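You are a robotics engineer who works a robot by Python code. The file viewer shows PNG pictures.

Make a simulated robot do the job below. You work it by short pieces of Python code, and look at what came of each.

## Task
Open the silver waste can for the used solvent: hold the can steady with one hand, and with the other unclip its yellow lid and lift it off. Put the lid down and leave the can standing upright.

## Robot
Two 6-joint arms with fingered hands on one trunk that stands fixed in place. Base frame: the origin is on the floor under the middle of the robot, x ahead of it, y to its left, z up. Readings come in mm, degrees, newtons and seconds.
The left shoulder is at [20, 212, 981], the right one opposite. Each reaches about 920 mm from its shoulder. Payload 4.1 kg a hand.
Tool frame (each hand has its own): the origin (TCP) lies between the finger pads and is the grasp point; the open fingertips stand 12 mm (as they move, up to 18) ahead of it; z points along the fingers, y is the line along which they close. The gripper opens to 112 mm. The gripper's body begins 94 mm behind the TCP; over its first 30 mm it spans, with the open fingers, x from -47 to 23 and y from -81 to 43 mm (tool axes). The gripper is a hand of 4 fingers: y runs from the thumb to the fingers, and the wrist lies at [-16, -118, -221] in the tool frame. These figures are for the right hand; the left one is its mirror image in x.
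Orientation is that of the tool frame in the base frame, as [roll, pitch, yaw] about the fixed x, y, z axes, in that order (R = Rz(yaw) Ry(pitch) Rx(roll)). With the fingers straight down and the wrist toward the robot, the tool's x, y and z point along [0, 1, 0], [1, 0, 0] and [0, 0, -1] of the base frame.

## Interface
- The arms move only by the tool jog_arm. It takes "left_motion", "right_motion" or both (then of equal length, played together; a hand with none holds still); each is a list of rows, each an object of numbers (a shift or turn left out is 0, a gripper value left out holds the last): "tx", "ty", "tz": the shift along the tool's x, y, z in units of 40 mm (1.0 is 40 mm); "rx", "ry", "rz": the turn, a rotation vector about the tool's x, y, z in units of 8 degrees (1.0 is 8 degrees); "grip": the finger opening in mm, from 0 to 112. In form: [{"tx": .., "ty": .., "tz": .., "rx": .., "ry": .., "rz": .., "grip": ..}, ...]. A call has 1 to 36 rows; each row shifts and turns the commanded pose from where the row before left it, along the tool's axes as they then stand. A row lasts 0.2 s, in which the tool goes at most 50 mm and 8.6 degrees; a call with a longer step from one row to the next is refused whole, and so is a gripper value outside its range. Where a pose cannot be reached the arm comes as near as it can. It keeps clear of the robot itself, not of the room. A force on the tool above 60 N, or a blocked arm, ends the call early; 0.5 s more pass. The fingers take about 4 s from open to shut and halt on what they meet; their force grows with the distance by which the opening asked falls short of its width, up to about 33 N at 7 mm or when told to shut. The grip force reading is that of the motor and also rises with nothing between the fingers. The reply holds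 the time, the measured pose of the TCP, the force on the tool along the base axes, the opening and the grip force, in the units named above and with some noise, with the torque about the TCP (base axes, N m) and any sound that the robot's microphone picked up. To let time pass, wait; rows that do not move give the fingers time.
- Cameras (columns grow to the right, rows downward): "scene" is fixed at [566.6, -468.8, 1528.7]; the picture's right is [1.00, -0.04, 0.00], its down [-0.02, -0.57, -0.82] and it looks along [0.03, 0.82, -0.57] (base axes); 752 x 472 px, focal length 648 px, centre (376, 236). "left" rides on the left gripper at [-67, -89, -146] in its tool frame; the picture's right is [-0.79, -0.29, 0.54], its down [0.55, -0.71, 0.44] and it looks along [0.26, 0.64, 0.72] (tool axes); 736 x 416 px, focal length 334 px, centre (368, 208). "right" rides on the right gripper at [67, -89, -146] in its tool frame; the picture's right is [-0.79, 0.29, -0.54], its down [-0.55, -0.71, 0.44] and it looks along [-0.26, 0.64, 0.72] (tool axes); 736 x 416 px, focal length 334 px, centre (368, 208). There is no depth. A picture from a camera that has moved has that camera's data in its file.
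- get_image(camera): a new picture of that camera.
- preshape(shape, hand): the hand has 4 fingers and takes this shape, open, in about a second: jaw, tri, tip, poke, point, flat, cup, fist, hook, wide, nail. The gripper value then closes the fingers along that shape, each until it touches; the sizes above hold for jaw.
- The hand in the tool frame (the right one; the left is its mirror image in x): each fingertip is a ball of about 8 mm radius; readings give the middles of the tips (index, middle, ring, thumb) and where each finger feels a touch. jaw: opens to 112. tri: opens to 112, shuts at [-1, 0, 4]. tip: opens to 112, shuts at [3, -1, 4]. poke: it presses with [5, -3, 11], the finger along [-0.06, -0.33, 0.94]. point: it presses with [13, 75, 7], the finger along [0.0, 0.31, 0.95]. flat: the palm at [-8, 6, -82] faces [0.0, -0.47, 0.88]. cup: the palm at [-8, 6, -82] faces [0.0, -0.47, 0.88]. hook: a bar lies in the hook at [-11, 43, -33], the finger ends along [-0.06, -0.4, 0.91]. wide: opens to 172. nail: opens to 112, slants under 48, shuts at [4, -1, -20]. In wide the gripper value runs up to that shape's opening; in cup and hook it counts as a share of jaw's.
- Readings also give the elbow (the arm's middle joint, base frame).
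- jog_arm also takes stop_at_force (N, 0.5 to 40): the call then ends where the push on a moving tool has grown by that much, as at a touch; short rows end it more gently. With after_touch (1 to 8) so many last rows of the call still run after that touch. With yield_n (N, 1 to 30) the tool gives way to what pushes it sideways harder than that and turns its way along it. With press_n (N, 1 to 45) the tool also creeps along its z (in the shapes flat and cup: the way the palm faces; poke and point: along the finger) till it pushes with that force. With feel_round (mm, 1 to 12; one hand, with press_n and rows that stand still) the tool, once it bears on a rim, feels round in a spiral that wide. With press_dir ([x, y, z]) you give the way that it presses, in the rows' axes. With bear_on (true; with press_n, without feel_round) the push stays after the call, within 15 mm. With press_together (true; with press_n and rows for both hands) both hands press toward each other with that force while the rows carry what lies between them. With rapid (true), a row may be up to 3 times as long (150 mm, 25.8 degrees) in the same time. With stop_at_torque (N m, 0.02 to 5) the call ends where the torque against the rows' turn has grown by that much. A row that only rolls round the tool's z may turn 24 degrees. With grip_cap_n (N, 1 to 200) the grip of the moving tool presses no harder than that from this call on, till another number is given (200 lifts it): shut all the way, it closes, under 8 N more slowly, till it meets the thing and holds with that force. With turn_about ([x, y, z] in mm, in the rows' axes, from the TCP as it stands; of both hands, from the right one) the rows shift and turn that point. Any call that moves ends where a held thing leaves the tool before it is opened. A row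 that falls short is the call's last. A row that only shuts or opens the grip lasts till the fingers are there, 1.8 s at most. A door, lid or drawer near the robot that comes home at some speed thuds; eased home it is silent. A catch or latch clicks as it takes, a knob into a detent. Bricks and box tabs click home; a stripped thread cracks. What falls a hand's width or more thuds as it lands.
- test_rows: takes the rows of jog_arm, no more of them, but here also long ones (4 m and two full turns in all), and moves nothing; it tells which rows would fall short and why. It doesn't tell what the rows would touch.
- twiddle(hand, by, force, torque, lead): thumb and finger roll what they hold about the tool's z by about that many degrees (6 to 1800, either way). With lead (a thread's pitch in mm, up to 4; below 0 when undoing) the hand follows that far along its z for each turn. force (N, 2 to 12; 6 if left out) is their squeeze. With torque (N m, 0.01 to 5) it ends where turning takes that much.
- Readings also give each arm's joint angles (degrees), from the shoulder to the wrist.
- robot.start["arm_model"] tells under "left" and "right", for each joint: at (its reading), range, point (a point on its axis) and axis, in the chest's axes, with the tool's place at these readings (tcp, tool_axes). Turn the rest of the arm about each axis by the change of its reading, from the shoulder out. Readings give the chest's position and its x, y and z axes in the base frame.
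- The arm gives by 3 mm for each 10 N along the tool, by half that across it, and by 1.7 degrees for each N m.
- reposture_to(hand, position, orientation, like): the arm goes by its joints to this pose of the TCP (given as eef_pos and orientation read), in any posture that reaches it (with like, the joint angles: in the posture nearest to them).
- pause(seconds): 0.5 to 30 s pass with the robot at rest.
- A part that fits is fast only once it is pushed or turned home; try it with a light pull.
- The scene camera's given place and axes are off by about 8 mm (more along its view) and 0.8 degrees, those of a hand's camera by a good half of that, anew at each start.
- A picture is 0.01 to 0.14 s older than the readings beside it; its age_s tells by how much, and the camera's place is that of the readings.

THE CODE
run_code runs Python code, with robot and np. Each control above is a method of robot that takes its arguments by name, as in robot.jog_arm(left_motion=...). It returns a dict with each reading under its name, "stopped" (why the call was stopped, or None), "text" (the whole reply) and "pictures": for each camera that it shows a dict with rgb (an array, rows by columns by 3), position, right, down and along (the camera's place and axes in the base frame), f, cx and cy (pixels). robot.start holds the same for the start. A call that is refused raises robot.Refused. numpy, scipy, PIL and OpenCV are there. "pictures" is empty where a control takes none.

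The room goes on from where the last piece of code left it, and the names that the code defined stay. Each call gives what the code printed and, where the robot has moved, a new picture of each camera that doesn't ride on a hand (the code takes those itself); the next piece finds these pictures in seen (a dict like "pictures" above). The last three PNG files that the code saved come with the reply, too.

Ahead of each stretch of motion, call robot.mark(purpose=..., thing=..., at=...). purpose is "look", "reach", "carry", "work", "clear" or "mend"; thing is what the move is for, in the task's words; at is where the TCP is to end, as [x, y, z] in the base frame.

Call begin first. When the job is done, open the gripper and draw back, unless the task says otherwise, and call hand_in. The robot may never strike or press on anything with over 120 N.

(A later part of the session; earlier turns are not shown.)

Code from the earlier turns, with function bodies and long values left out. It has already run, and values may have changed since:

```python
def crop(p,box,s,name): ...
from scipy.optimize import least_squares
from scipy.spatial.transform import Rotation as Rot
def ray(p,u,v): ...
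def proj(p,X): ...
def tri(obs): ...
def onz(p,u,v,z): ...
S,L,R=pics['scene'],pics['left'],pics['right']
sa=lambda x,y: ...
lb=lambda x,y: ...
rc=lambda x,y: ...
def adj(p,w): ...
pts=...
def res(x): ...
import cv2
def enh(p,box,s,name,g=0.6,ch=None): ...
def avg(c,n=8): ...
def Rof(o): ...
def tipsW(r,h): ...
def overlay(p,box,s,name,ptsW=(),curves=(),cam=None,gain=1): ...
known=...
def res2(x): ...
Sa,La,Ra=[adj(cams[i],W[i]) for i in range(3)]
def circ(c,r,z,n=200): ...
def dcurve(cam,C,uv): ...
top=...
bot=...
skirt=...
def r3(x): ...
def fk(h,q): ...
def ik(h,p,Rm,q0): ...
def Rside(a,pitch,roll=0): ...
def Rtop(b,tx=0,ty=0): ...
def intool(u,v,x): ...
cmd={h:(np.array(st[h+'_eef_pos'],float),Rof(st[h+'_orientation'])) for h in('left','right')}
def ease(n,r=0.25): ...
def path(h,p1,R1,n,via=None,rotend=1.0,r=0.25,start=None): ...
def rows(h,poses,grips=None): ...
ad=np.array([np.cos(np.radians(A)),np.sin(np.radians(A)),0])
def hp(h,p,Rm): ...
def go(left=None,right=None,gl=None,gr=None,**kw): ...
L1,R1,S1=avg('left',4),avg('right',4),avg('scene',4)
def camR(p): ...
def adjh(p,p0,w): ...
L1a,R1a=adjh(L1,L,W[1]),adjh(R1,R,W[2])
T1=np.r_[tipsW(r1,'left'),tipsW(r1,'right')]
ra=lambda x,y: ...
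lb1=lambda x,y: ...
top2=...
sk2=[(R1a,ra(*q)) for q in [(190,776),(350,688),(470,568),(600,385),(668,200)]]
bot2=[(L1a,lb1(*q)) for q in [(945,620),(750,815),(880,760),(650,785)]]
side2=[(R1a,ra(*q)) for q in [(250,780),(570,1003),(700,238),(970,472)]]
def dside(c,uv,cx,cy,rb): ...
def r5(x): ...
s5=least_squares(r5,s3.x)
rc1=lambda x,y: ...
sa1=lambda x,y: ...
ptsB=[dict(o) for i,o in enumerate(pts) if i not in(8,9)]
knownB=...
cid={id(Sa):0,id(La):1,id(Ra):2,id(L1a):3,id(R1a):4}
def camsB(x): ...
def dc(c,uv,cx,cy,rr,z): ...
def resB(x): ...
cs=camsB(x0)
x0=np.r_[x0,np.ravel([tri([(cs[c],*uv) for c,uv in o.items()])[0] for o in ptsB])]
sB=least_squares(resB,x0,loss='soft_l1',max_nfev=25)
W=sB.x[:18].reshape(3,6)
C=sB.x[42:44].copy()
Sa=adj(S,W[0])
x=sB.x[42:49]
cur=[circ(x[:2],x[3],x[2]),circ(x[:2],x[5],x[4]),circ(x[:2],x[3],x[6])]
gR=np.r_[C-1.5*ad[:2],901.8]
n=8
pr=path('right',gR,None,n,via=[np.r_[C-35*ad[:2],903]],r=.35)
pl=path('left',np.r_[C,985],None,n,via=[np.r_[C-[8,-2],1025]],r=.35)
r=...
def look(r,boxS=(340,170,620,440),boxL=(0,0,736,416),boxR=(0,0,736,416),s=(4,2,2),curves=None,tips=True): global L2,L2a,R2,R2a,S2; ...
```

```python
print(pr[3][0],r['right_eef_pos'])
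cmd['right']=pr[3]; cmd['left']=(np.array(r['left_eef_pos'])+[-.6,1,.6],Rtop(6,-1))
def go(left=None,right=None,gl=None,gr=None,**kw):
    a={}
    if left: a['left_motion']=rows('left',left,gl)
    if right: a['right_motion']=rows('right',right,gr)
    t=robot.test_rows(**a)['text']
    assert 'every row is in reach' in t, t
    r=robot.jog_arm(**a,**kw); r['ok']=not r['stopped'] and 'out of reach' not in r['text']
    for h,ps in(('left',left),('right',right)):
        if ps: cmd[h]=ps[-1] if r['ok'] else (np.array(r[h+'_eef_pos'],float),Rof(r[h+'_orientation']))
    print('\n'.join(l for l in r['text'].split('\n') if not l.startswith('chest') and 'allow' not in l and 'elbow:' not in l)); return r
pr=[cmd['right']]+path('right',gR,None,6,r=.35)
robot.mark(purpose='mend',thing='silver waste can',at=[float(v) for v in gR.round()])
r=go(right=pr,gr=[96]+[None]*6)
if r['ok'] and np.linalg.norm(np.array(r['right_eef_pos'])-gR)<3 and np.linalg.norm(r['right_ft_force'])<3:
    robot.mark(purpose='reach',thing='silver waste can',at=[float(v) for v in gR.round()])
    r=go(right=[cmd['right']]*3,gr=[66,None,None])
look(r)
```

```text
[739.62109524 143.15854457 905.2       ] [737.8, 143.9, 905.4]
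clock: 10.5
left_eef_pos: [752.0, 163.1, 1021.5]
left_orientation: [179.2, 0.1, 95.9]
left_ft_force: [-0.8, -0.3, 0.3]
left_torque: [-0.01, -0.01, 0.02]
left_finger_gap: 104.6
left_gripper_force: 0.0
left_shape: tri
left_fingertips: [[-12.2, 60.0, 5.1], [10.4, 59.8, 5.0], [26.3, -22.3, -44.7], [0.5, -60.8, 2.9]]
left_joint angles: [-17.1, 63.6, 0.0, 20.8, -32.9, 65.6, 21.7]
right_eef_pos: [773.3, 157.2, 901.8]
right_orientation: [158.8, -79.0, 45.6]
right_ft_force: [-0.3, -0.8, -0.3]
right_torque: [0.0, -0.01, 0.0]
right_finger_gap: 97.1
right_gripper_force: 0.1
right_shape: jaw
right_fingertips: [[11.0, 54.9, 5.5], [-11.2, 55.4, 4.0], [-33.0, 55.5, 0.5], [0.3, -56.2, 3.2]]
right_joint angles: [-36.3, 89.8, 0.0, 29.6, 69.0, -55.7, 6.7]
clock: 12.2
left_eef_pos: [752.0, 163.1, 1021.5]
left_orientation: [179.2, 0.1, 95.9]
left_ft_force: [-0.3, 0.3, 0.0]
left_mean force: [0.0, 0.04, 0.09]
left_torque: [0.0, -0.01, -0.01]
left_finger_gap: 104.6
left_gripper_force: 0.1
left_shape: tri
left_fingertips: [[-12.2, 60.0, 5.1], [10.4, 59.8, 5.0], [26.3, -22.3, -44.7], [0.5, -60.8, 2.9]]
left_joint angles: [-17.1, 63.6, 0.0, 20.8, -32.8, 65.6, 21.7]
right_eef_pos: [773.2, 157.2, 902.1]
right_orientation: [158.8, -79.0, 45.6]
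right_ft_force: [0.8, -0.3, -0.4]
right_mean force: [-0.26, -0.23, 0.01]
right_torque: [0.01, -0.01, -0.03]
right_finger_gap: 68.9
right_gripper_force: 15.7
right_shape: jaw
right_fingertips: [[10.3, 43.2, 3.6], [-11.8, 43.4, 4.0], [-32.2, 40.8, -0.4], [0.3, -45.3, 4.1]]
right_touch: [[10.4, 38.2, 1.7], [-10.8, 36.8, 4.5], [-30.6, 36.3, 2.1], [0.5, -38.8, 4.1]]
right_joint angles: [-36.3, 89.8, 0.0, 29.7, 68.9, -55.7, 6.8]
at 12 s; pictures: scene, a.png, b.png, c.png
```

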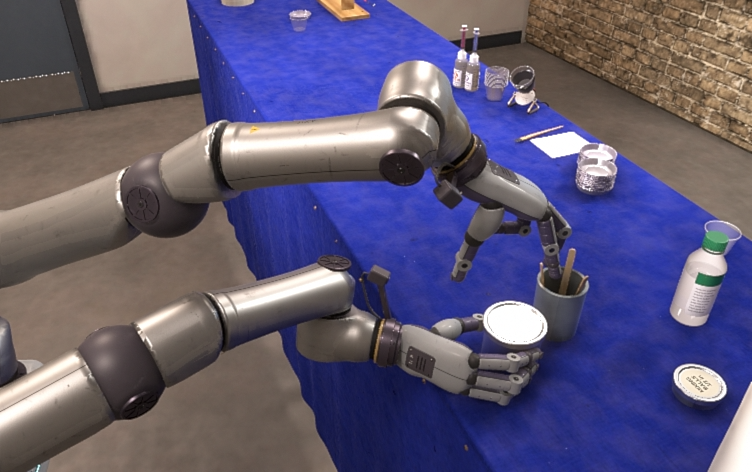

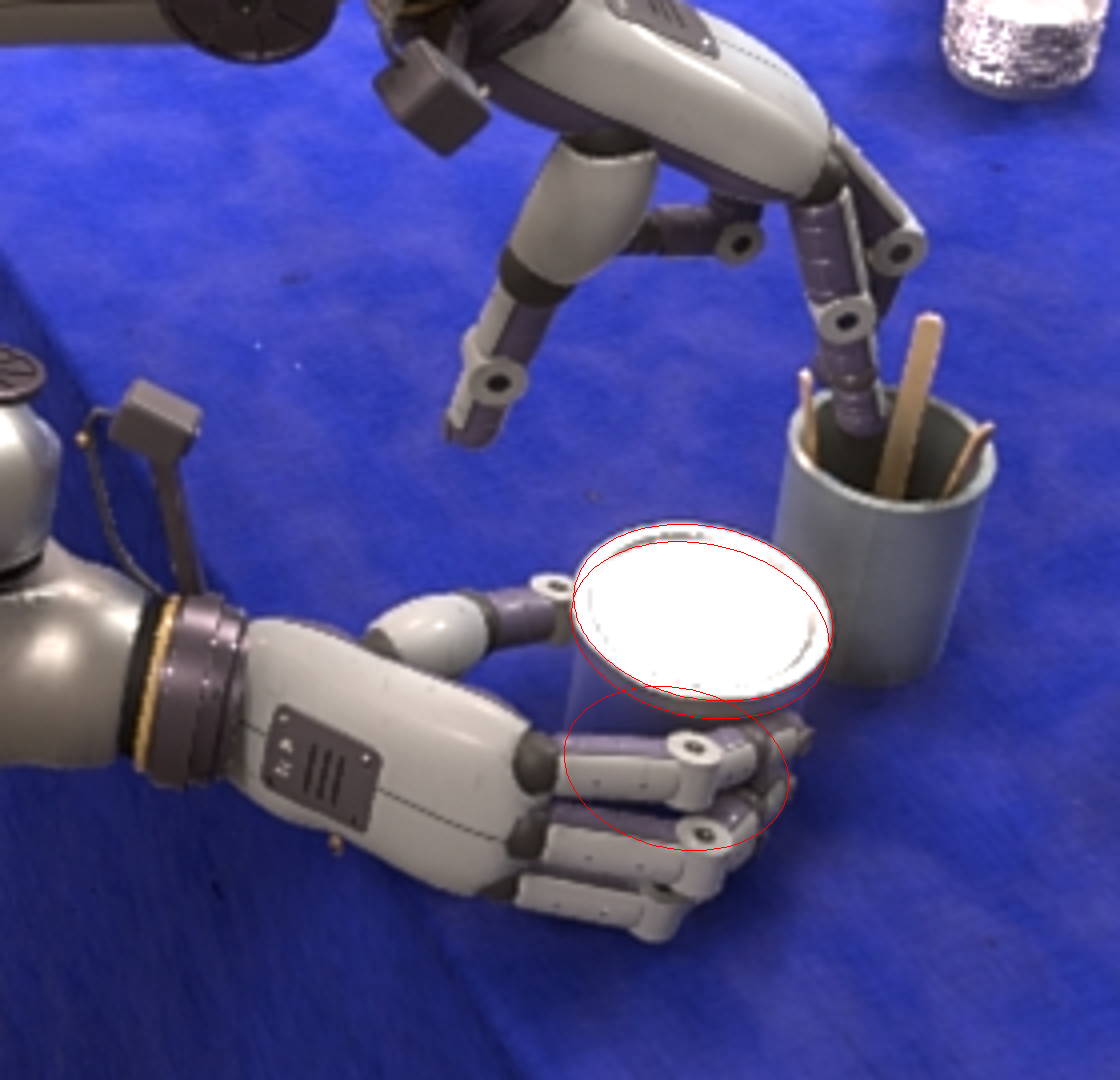

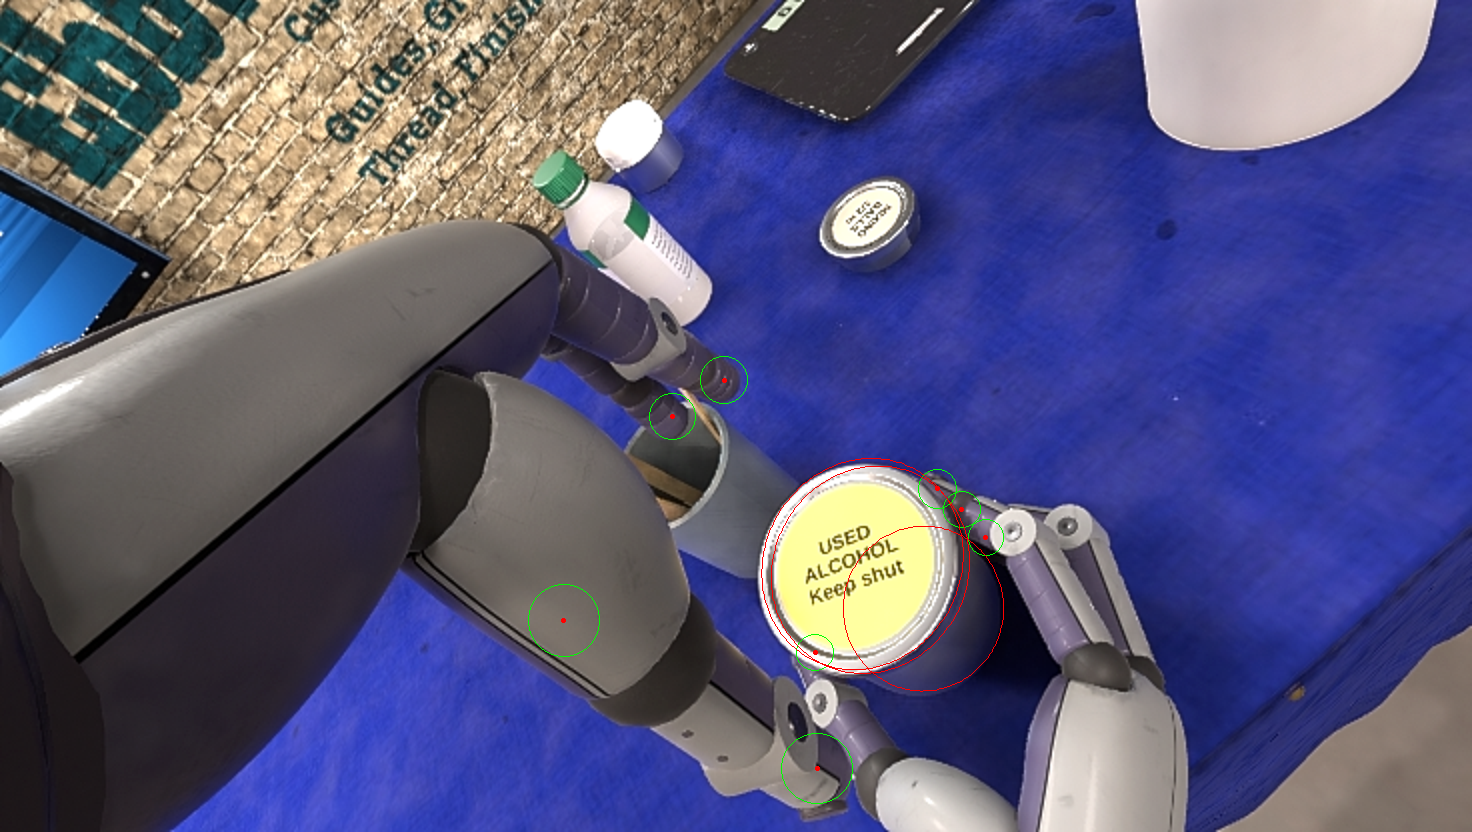

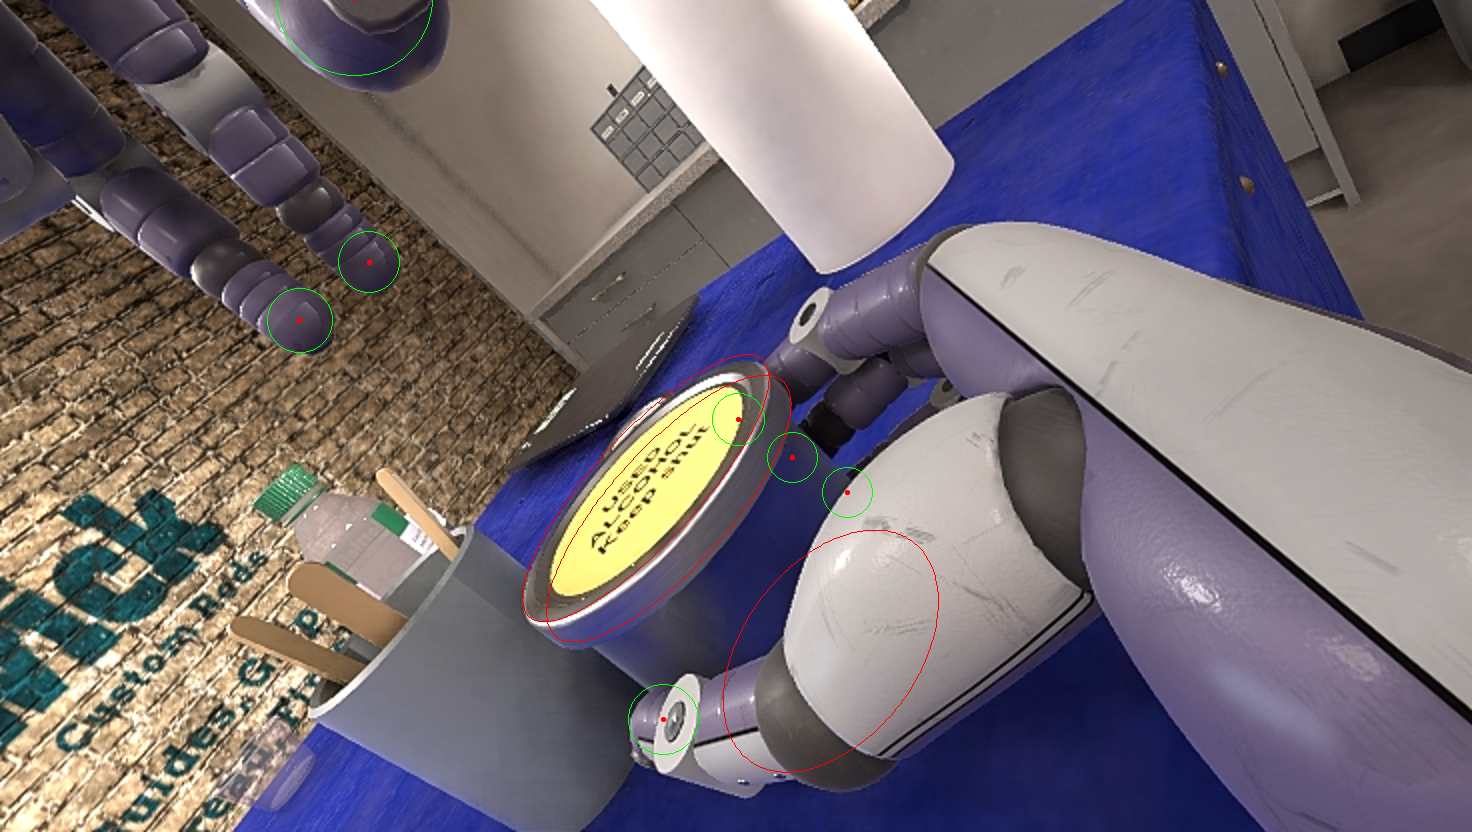

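```python
print(robot.test_rows(left_motion=[{'tx':0}])['text']); print(tipsW(r,'left').round(1)); print((cmd['left'][0]+np.array(r['left_fingertips'])@cmd['left'][1].T).round(1))
print('thenar',tri([(L2a,935/2,803/2),(Sa,340+435/4,170+633/4)]),'mcp',tri([(L2a,885/2,775/2),(Sa,340+485/4,170+620/4),(R2a,800/2,680/2)]))
topN=[(L2a,(u/2,v/2)) for u,v in [(757,570),(865,463),(957,555),(850,673)]]+[(R2a,(u/2,v/2)) for u,v in [(524,600),(545,626),(680,527),(768,380),(750,361),(620,455)]]+[(Sa,(340+u/4,170+v/4)) for u,v in [(571,600),(680,521),(831,625),(720,700)]]
skN=[(R2a,(u/2,v/2)) for u,v in [(572,648),(700,566),(792,405)]]
s6=least_squares(lambda x:[dc(c,uv,x[0],x[1],42,x[2]) for c,uv in topN]+[dc(c,uv,x[0],x[1],42,x[3]) for c,uv in skN],[774,159,934,926]); print(s6.x.round(1),np.round(s6.fun,1))
B=8; RL=Rtop(B,-1); C2=s6.x[:2]
gL=np.r_[C2-1.5*RL[:2,1]+[-.5,.8],935.4]
def tilted(ps,amp):
    n=len(ps); return [(p,Rm@Rot.from_euler('x',-a,degrees=True).as_matrix()) for (p,Rm),a in zip(ps,amp)]
pl=path('left',gL,RL,9,via=[gL+[-1,0,32]],r=.35)
for p,Rm in pl:
    q,e=ik('left',p,Rm,r['left_joint angles']); print(p.round(1),q.round(),round(e,1))
print(robot.test_rows(left_motion=rows('left',pl))['text'])
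```

```text
every row is in reach
left fingertips at the last pose, as now bent (base frame): [[814.0, 156.0, 1018.0], [811.0, 179.0, 1018.0], [727.0, 187.0, 1067.0], [692.0, 156.0, 1018.0]]
[[ 813.   157.1 1017.3]
 [ 810.5  179.6 1017.3]
 [ 726.5  187.  1065.8]
 [ 691.5  157.3 1017.8]]
[[ 812.4  158.1 1018. ]
 [ 809.9  180.6 1018.1]
 [ 725.7  187.7 1066.4]
 [ 690.9  158.1 1018.1]]
thenar (array([687.9, 162.5, 922.8]), [1.2, 1.2]) mcp (array([704.7, 179. , 913.5]), [2.1, 1.8, 0.6])
[773.8 159.5 934.1 926.2] [ 1.8 -0.8 -1.7  0.7 -1.1 -0.9 -2.9  0.1 -0.3 -4.7  0.4  0.7  0.2  0.2
 -0.  -0.7  1.3]
[ 752.4  163.8 1019.2] [-17.  60.   0.  30. -35.  61.  25.] 0.0
[ 755.4  163.2 1010.5] [-17.  60.   0.  32. -35.  59.  26.] 0.0
[759.8 162.3 996.8] [-16.  61.   0.  33. -36.  57.  28.] 0.0
[764.3 161.4 980.6] [-16.  61.   0.  35. -37.  55.  29.] 0.0
[767.8 160.7 965.8] [-15.  62.   0.  38. -38.  53.  31.] 0.0
[770.2 160.3 952.4] [-15.  62.   0.  40. -39.  50.  33.] 0.0
[771.3 160.1 942.6] [-14.  62.   0.  42. -40.  49.  35.] 0.0
[771.7 160.1 937.2] [-14.  62.   0.  43. -41.  48.  36.] 0.0
[771.8 160.1 935.4] [-14.  62.   0.  44. -41.  47.  36.] 0.0
every row is in reach
left fingertips at the last pose, as now bent (base frame): [[834.0, 155.0, 931.0], [831.0, 177.0, 931.0], [747.0, 182.0, 980.0], [713.0, 150.0, 931.0]]
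at 12 s; pictures: scene
```

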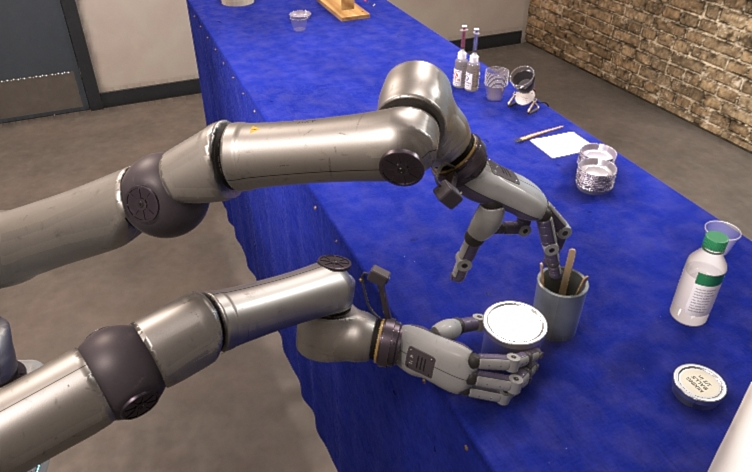

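```python
cmd['left']=(cmd['left'][0]+[1.3,-1.8,0],cmd['left'][1])
B=10; RL=Rtop(B,-1)
gL=np.r_[C2-1.2*RL[:2,1],935.3]
pl=path('left',gL,RL,9,via=[gL+[0,0,36]],r=.35)
robot.mark(purpose='reach',thing='yellow lid',at=[float(v) for v in gL.round()])
r=go(pl,[cmd['right']]*9,gl=[101]+[None]*8,gr=[60]+[None]*8)
print(tipsW(r,'left').round(1))
look(r)
```

```text
clock: 14.3
left_eef_pos: [773.4, 159.5, 934.5]
left_orientation: [179.2, 0.0, 100.1]
left_ft_force: [0.6, 0.2, 0.4]
left_torque: [0.01, 0.0, 0.02]
left_finger_gap: 100.8
left_gripper_force: 0.0
left_shape: tri
left_fingertips: [[-11.3, 57.8, 4.0], [11.3, 59.3, 4.4], [27.6, -22.2, -46.3], [0.0, -58.5, 2.3]]
left_joint angles: [-14.4, 62.8, 0.0, 41.7, -42.3, 49.2, 38.5]
right_eef_pos: [773.2, 157.2, 902.2]
right_orientation: [158.8, -79.0, 45.6]
right_ft_force: [-0.9, 0.0, 0.0]
right_torque: [0.0, 0.03, -0.02]
right_finger_gap: 65.7
right_gripper_force: 27.4
right_shape: jaw
right_fingertips: [[9.6, 43.5, 4.2], [-10.3, 41.9, 4.2], [-32.2, 40.8, -0.4], [-0.2, -45.8, 3.3]]
right_touch: [[10.1, 38.3, 2.0], [-11.1, 37.2, 3.2], [-30.9, 35.9, 1.8], [-0.2, -38.9, 3.9]]
right_joint angles: [-36.3, 89.8, 0.0, 29.7, 68.9, -55.7, 6.8]
[[832.3 158.5 931.3]
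 [829.9 181.  930.9]
 [746.1 182.7 980.5]
 [715.8 149.2 931.4]]
at 14 s; pictures: scene, a.png, b.png, c.png
```

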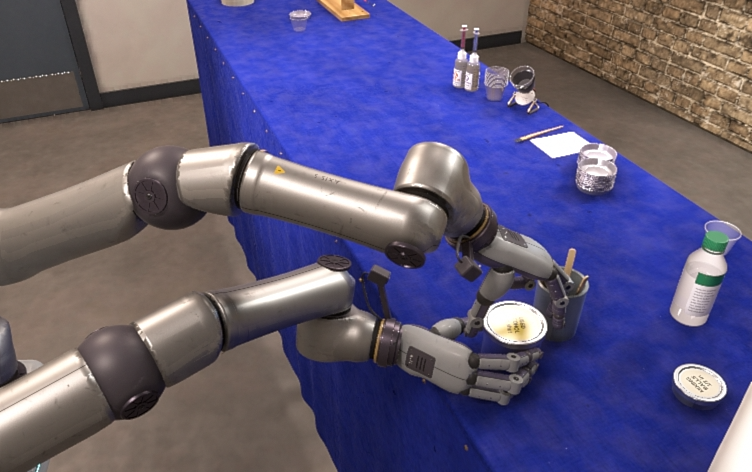

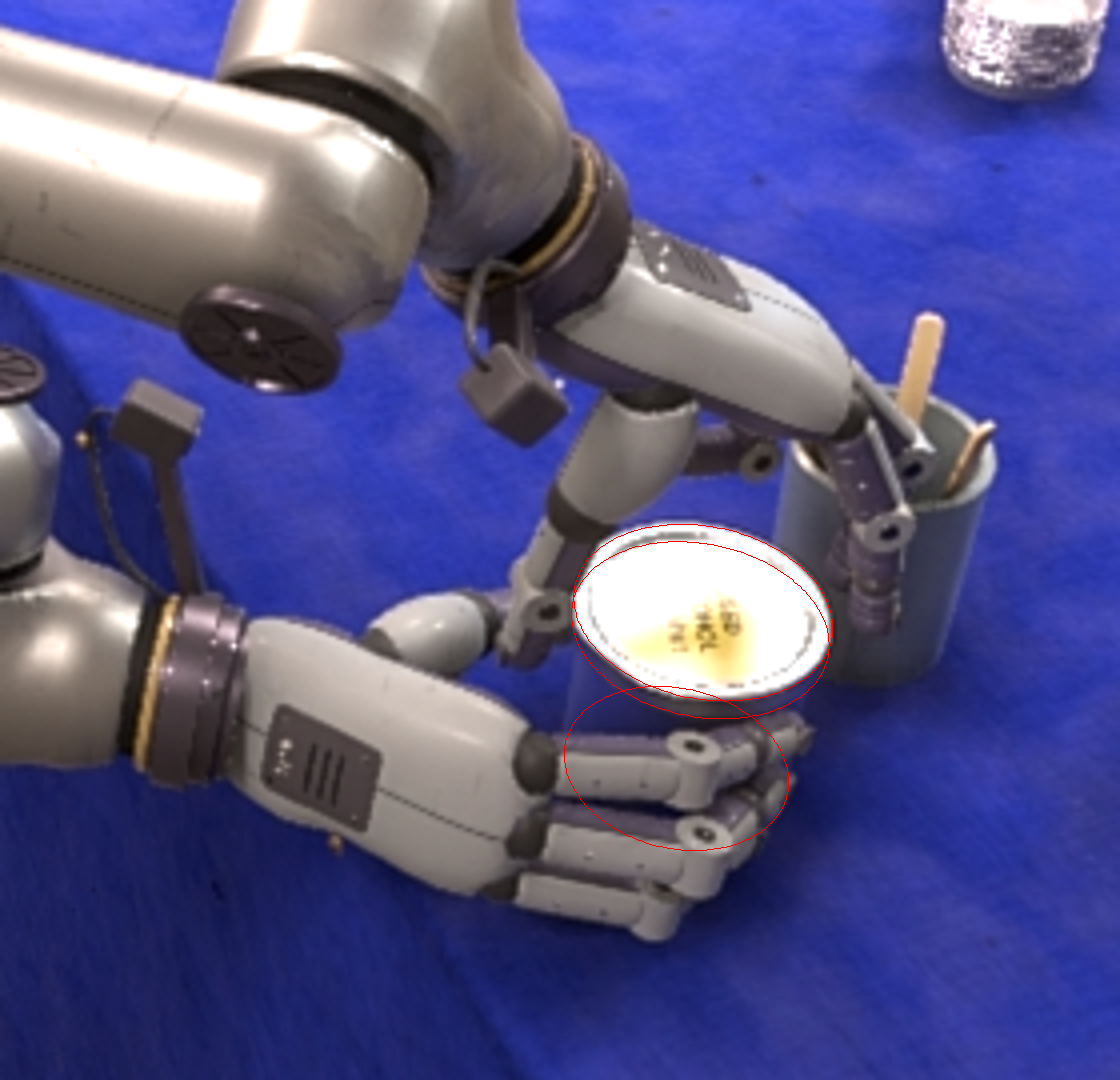

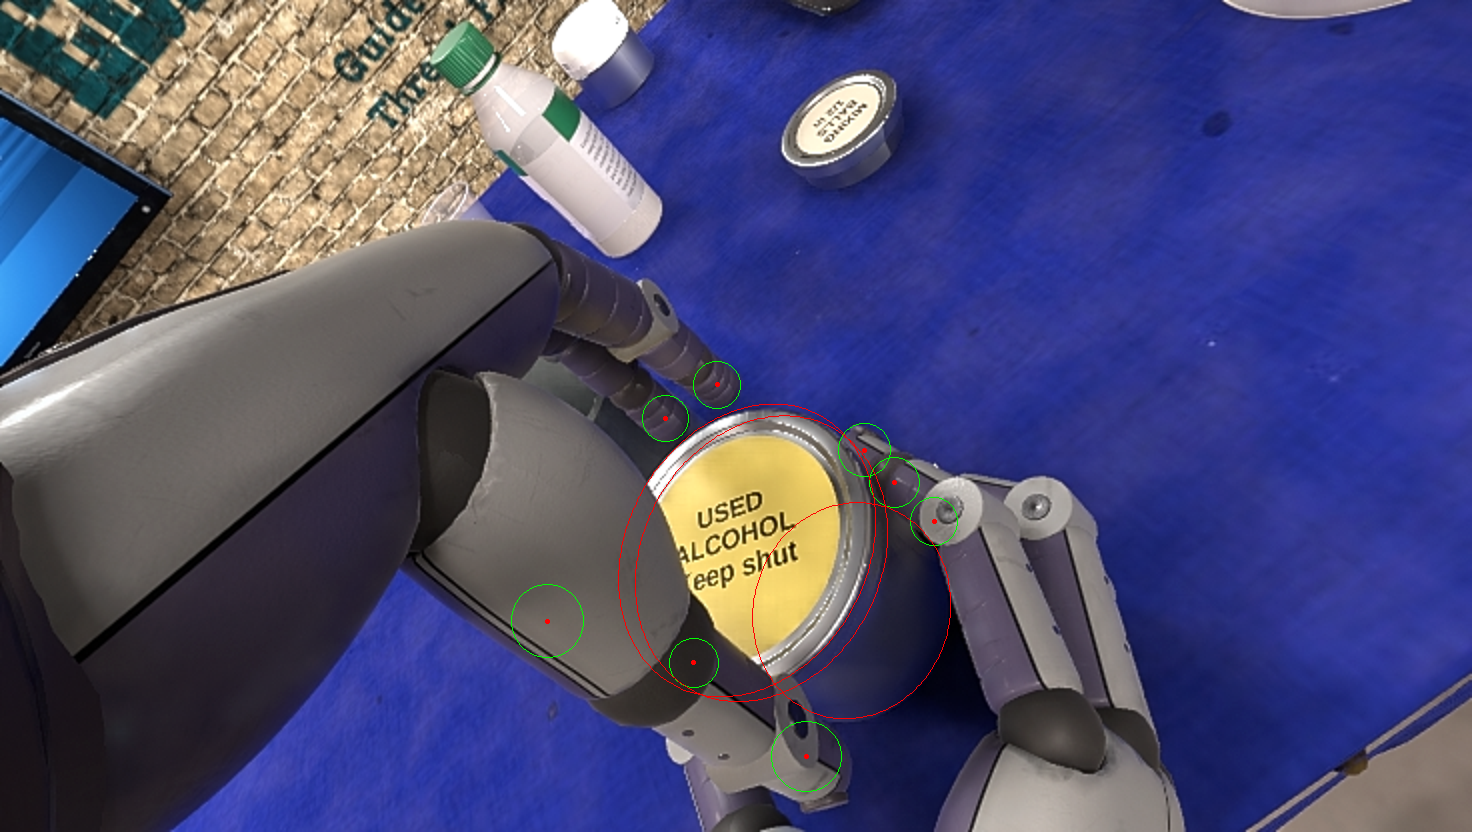

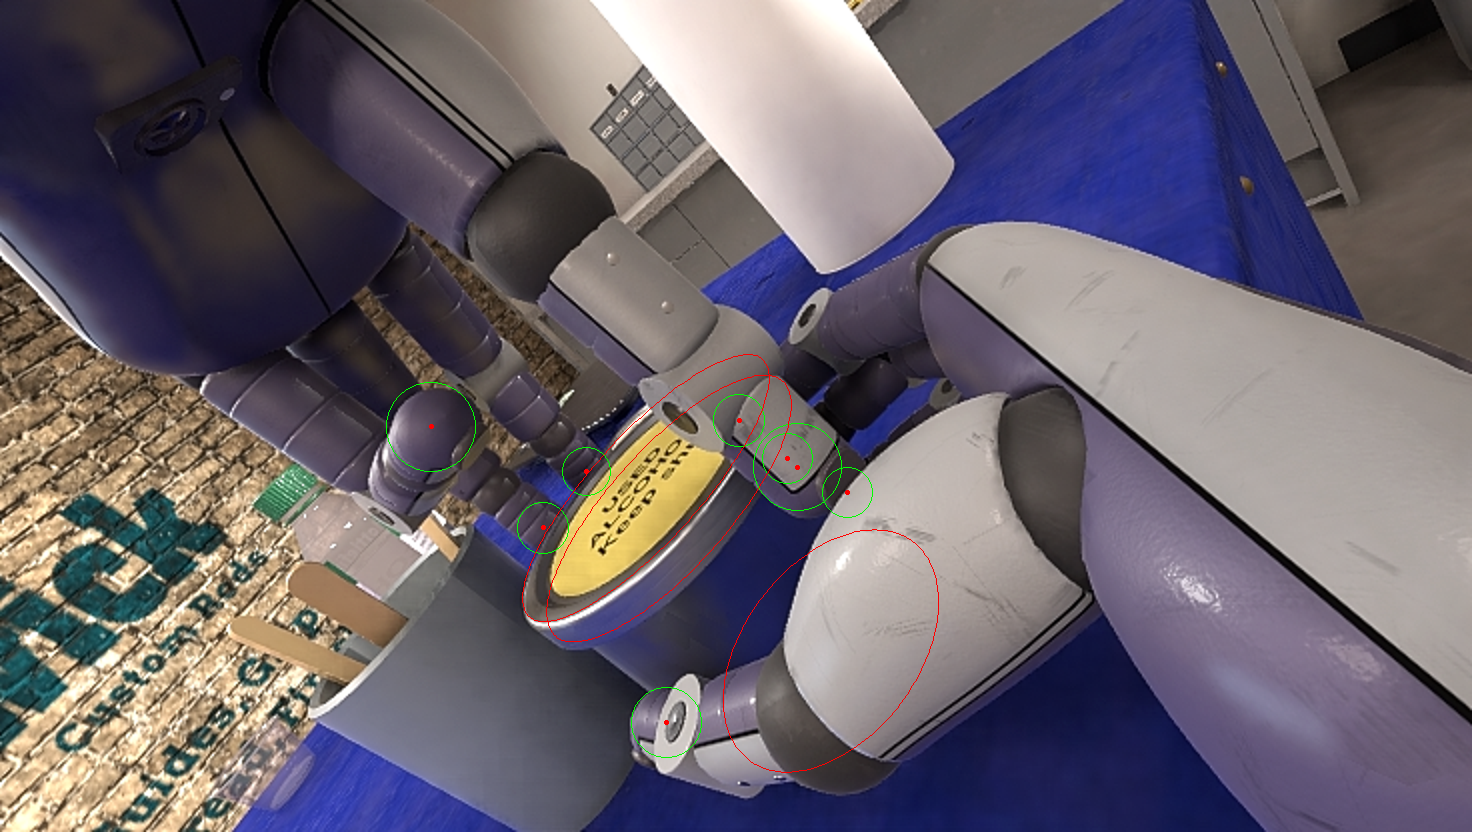

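```python
r=go(left=[cmd['left']]*3,gl=[72,None,None])
print(tipsW(r,'left').round(1))
def touchW(r,h): return [None if t is None else (np.array(r[h+'_eef_pos'])+Rof(r[h+'_orientation'])@np.array(t)).round(1) for t in r.get(h+'_touch',[])]
print(touchW(r,'left'))
look(r,boxL=(260,130,520,416),boxR=(220,130,480,416),s=(4,4,4),curves=[],tips=False)
```

```text
clock: 16.0
left_eef_pos: [773.4, 159.5, 934.4]
left_orientation: [179.3, 0.0, 100.0]
left_ft_force: [1.0, 1.0, 0.2]
left_mean force: [0.43, 0.01, 0.22]
left_torque: [-0.01, 0.05, 0.02]
left_finger_gap: 77.3
left_gripper_force: 24.2
left_shape: tri
left_fingertips: [[-9.8, 46.8, 3.7], [11.7, 46.1, 4.1], [26.9, -25.1, -59.0], [0.2, -48.7, 4.2]]
left_touch: [[-10.3, 42.5, 4.0], [8.7, 42.0, 3.9], -, [-0.6, -42.0, 4.1]]
left_joint angles: [-14.4, 62.8, 0.0, 41.5, -42.2, 49.4, 38.4]
right_eef_pos: [772.3, 158.6, 901.4]
right_orientation: [158.8, -79.0, 45.6]
right_ft_force: [-0.5, -0.6, 1.0]
right_mean force: [-0.47, 0.14, 0.37]
right_torque: [0.0, -0.02, -0.06]
right_finger_gap: 65.8
right_gripper_force: 25.7
right_shape: jaw
right_fingertips: [[10.1, 43.4, 3.8], [-10.3, 41.9, 4.2], [-32.2, 40.8, -0.4], [-0.2, -45.8, 3.3]]
right_touch: [[10.0, 37.5, 2.7], [-11.1, 36.9, 4.1], [-31.3, 36.3, 2.5], [0.3, -38.8, 5.1]]
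right_joint angles: [-36.3, 89.8, 0.0, 29.7, 68.9, -55.8, 6.8]
[[821.2 158.  931.3]
 [816.8 179.  930.9]
 [743.3 181.5 993.1]
 [725.5 151.2 929.6]]
[array([817.1, 156.7, 930.9]), array([813.3, 175.4, 931. ]), None, array([732.2, 151.6, 929.8])]
at 16 s; pictures: scene, a.png, b.png, c.png
```

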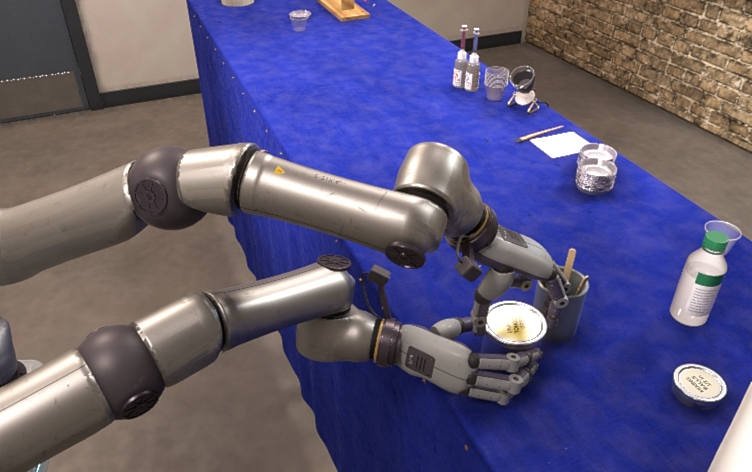

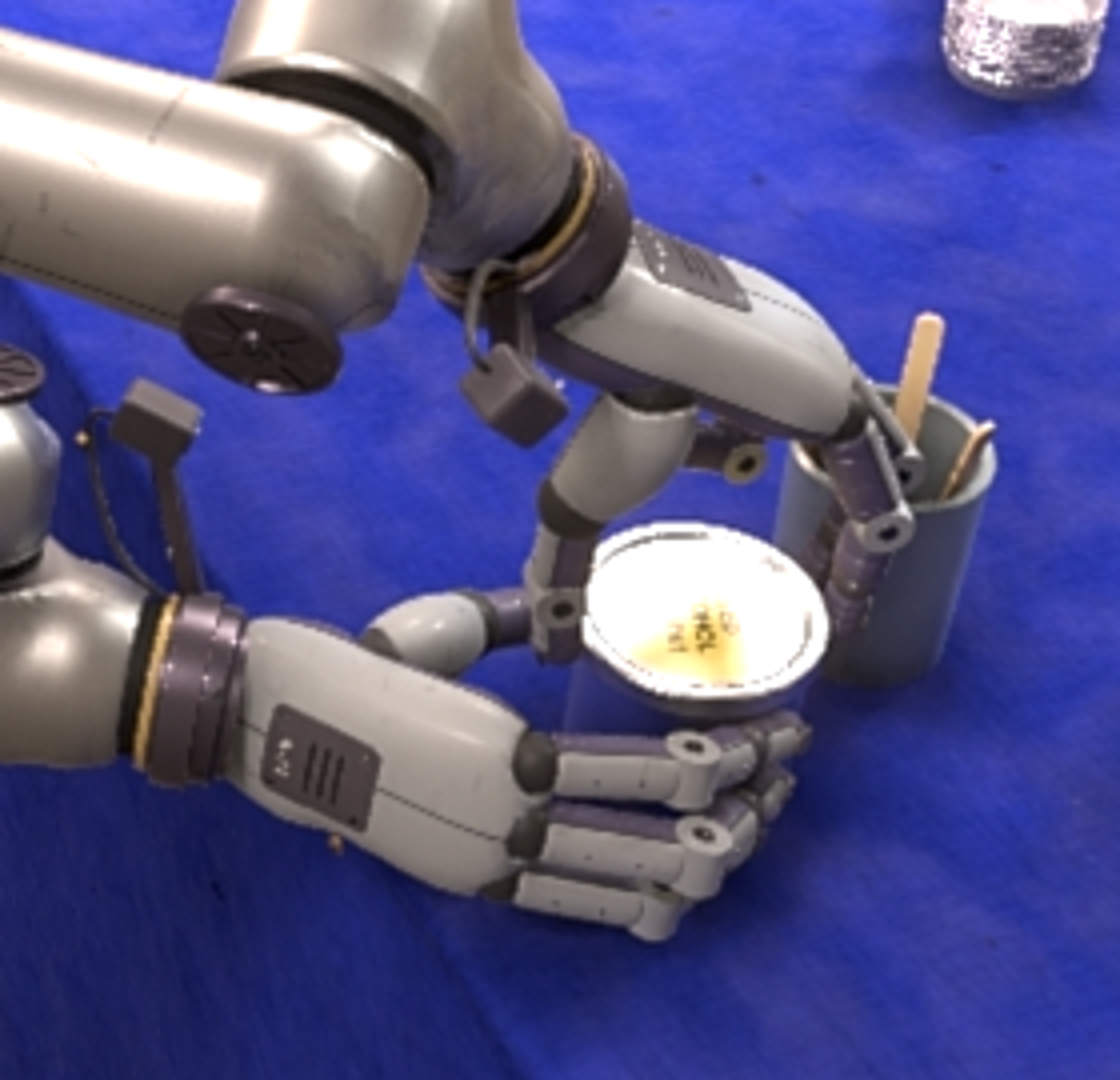

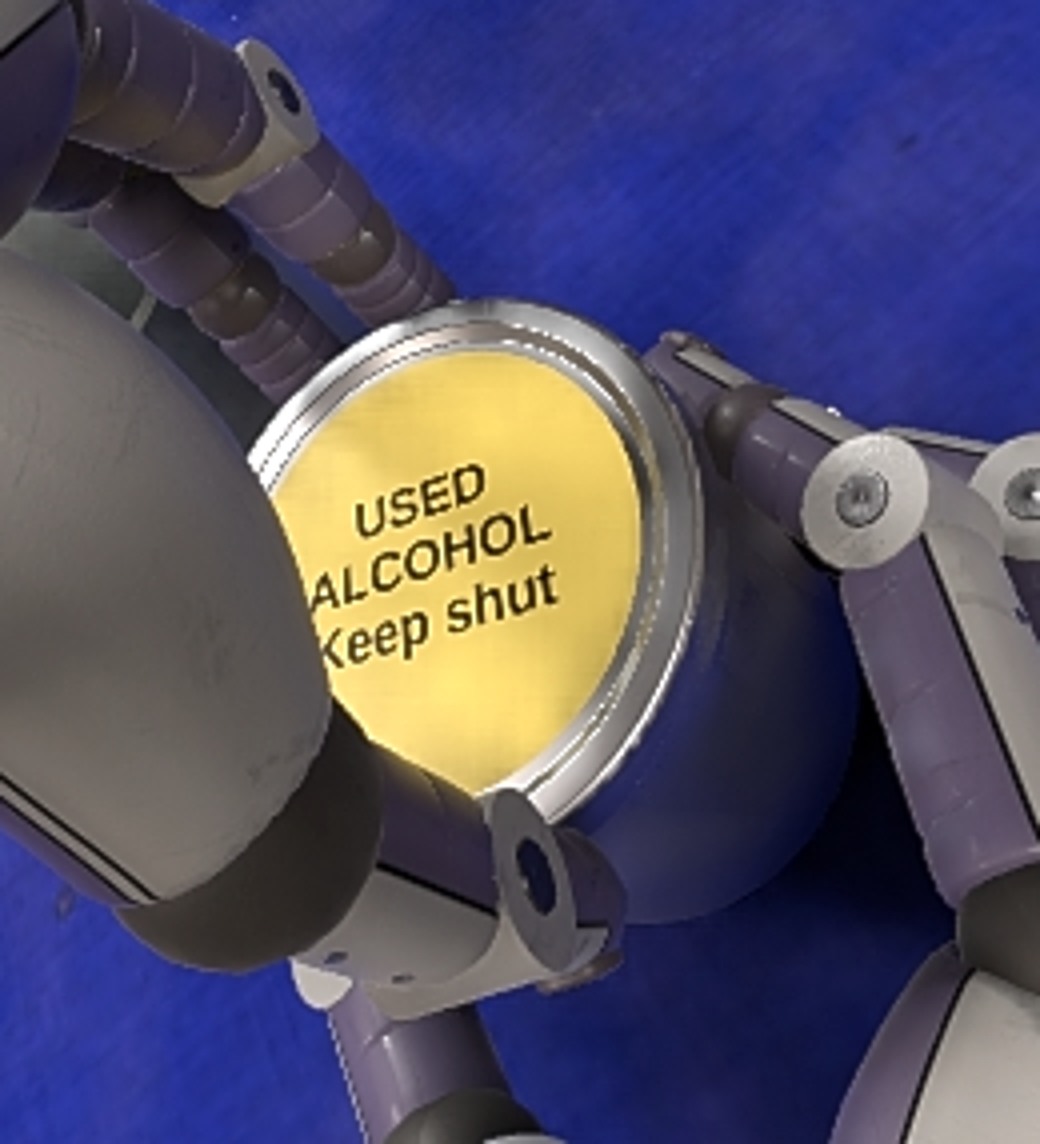

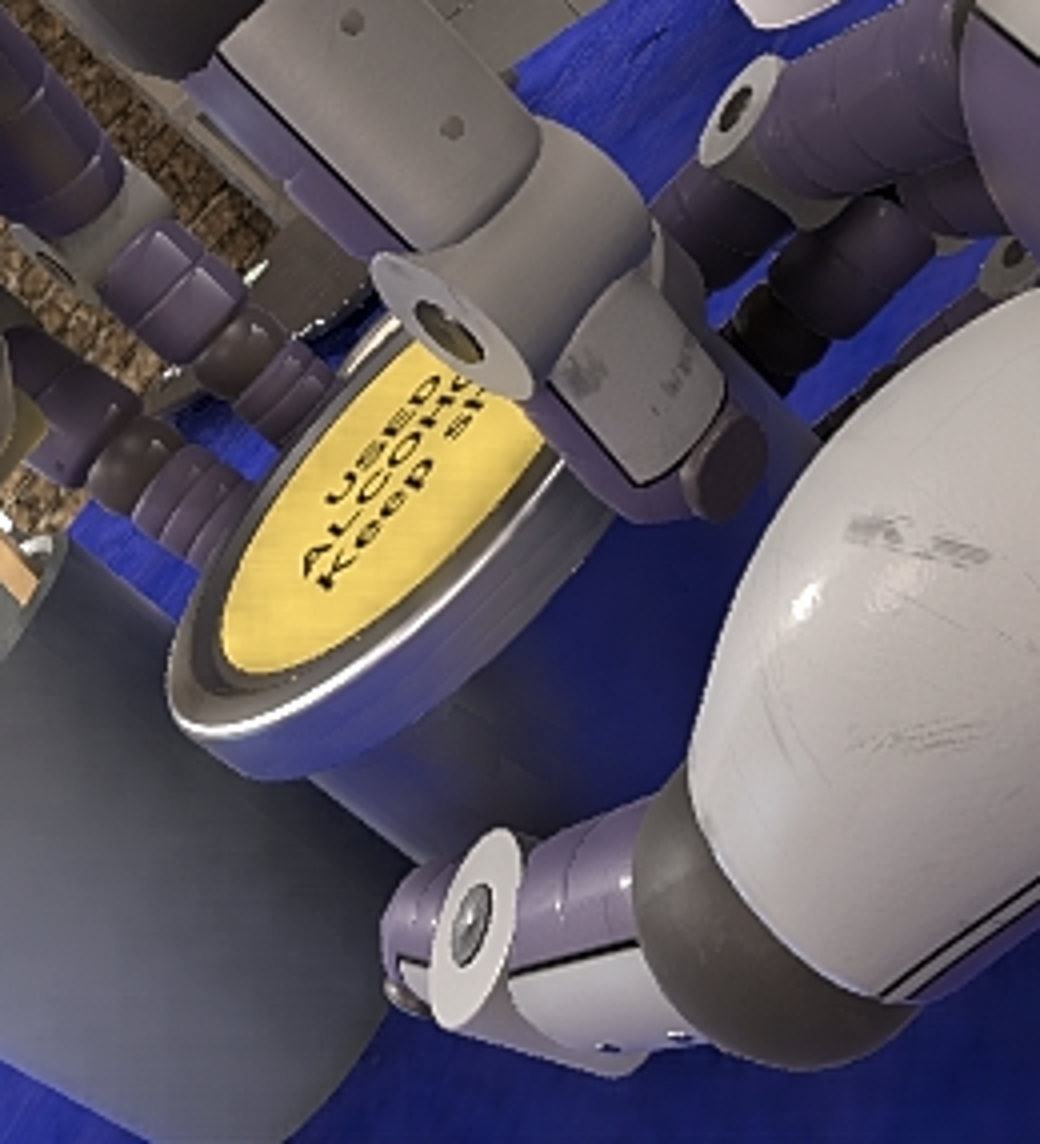

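```python
up=gL+[0,0,22]
pl=[cmd['left']]+path('left',up,Rtop(B,-4),13,r=.1)
pdn=path('right',gR-[0,0,1.5],None,3); pr=[cmd['right']]+pdn+[pdn[-1]]*10
robot.mark(purpose='work',thing='yellow lid',at=[float(v) for v in up.round()])
r=go(pl,pr,gl=[68]+[None]*13,stop_at_force=38)
print(touchW(r,'left'))
look(r,boxL=(260,130,520,416),boxR=(180,130,440,416),s=(4,4,4),curves=[],tips=False)
```

```text
clock: 19.3
left_eef_pos: [772.5, 159.4, 958.2]
left_orientation: [176.0, -0.1, 100.0]
left_ft_force: [-0.4, 1.0, -0.4]
left_torque: [0.03, 0.01, 0.01]
left_finger_gap: 75.9
left_gripper_force: 32.8
left_shape: tri
left_fingertips: [[-9.9, 45.0, 4.1], [11.7, 46.1, 4.1], [27.9, -24.1, -62.9], [0.2, -48.7, 4.2]]
left_touch: [[-9.3, 41.6, 4.8], [9.4, 42.0, 3.6], -, [-0.6, -41.9, 4.3]]
left_joint angles: [-15.0, 58.4, 0.0, 49.3, -47.5, 44.9, 44.0]
right_eef_pos: [773.0, 159.3, 901.3]
right_orientation: [158.4, -79.2, 46.1]
right_ft_force: [0.5, 0.6, 3.2]
right_torque: [0.01, 0.06, -0.03]
right_finger_gap: 65.8
right_gripper_force: 25.7
right_shape: jaw
right_fingertips: [[10.1, 43.4, 3.8], [-10.3, 41.9, 4.2], [-32.2, 40.8, -0.4], [-0.2, -45.8, 3.3]]
right_touch: [[9.1, 37.7, 2.1], [-11.9, 37.6, 4.3], [-30.7, 35.3, 2.0], [-0.2, -39.3, 4.3]]
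right_joint angles: [-36.3, 90.1, 0.0, 29.2, 69.0, -55.7, 6.7]
heard: pop
[array([815.3, 157.5, 956.3]), array([812.4, 176. , 957.6]), None, array([731.7, 151.6, 951. ])]
at 19 s; pictures: scene, a.png, b.png, c.png
```

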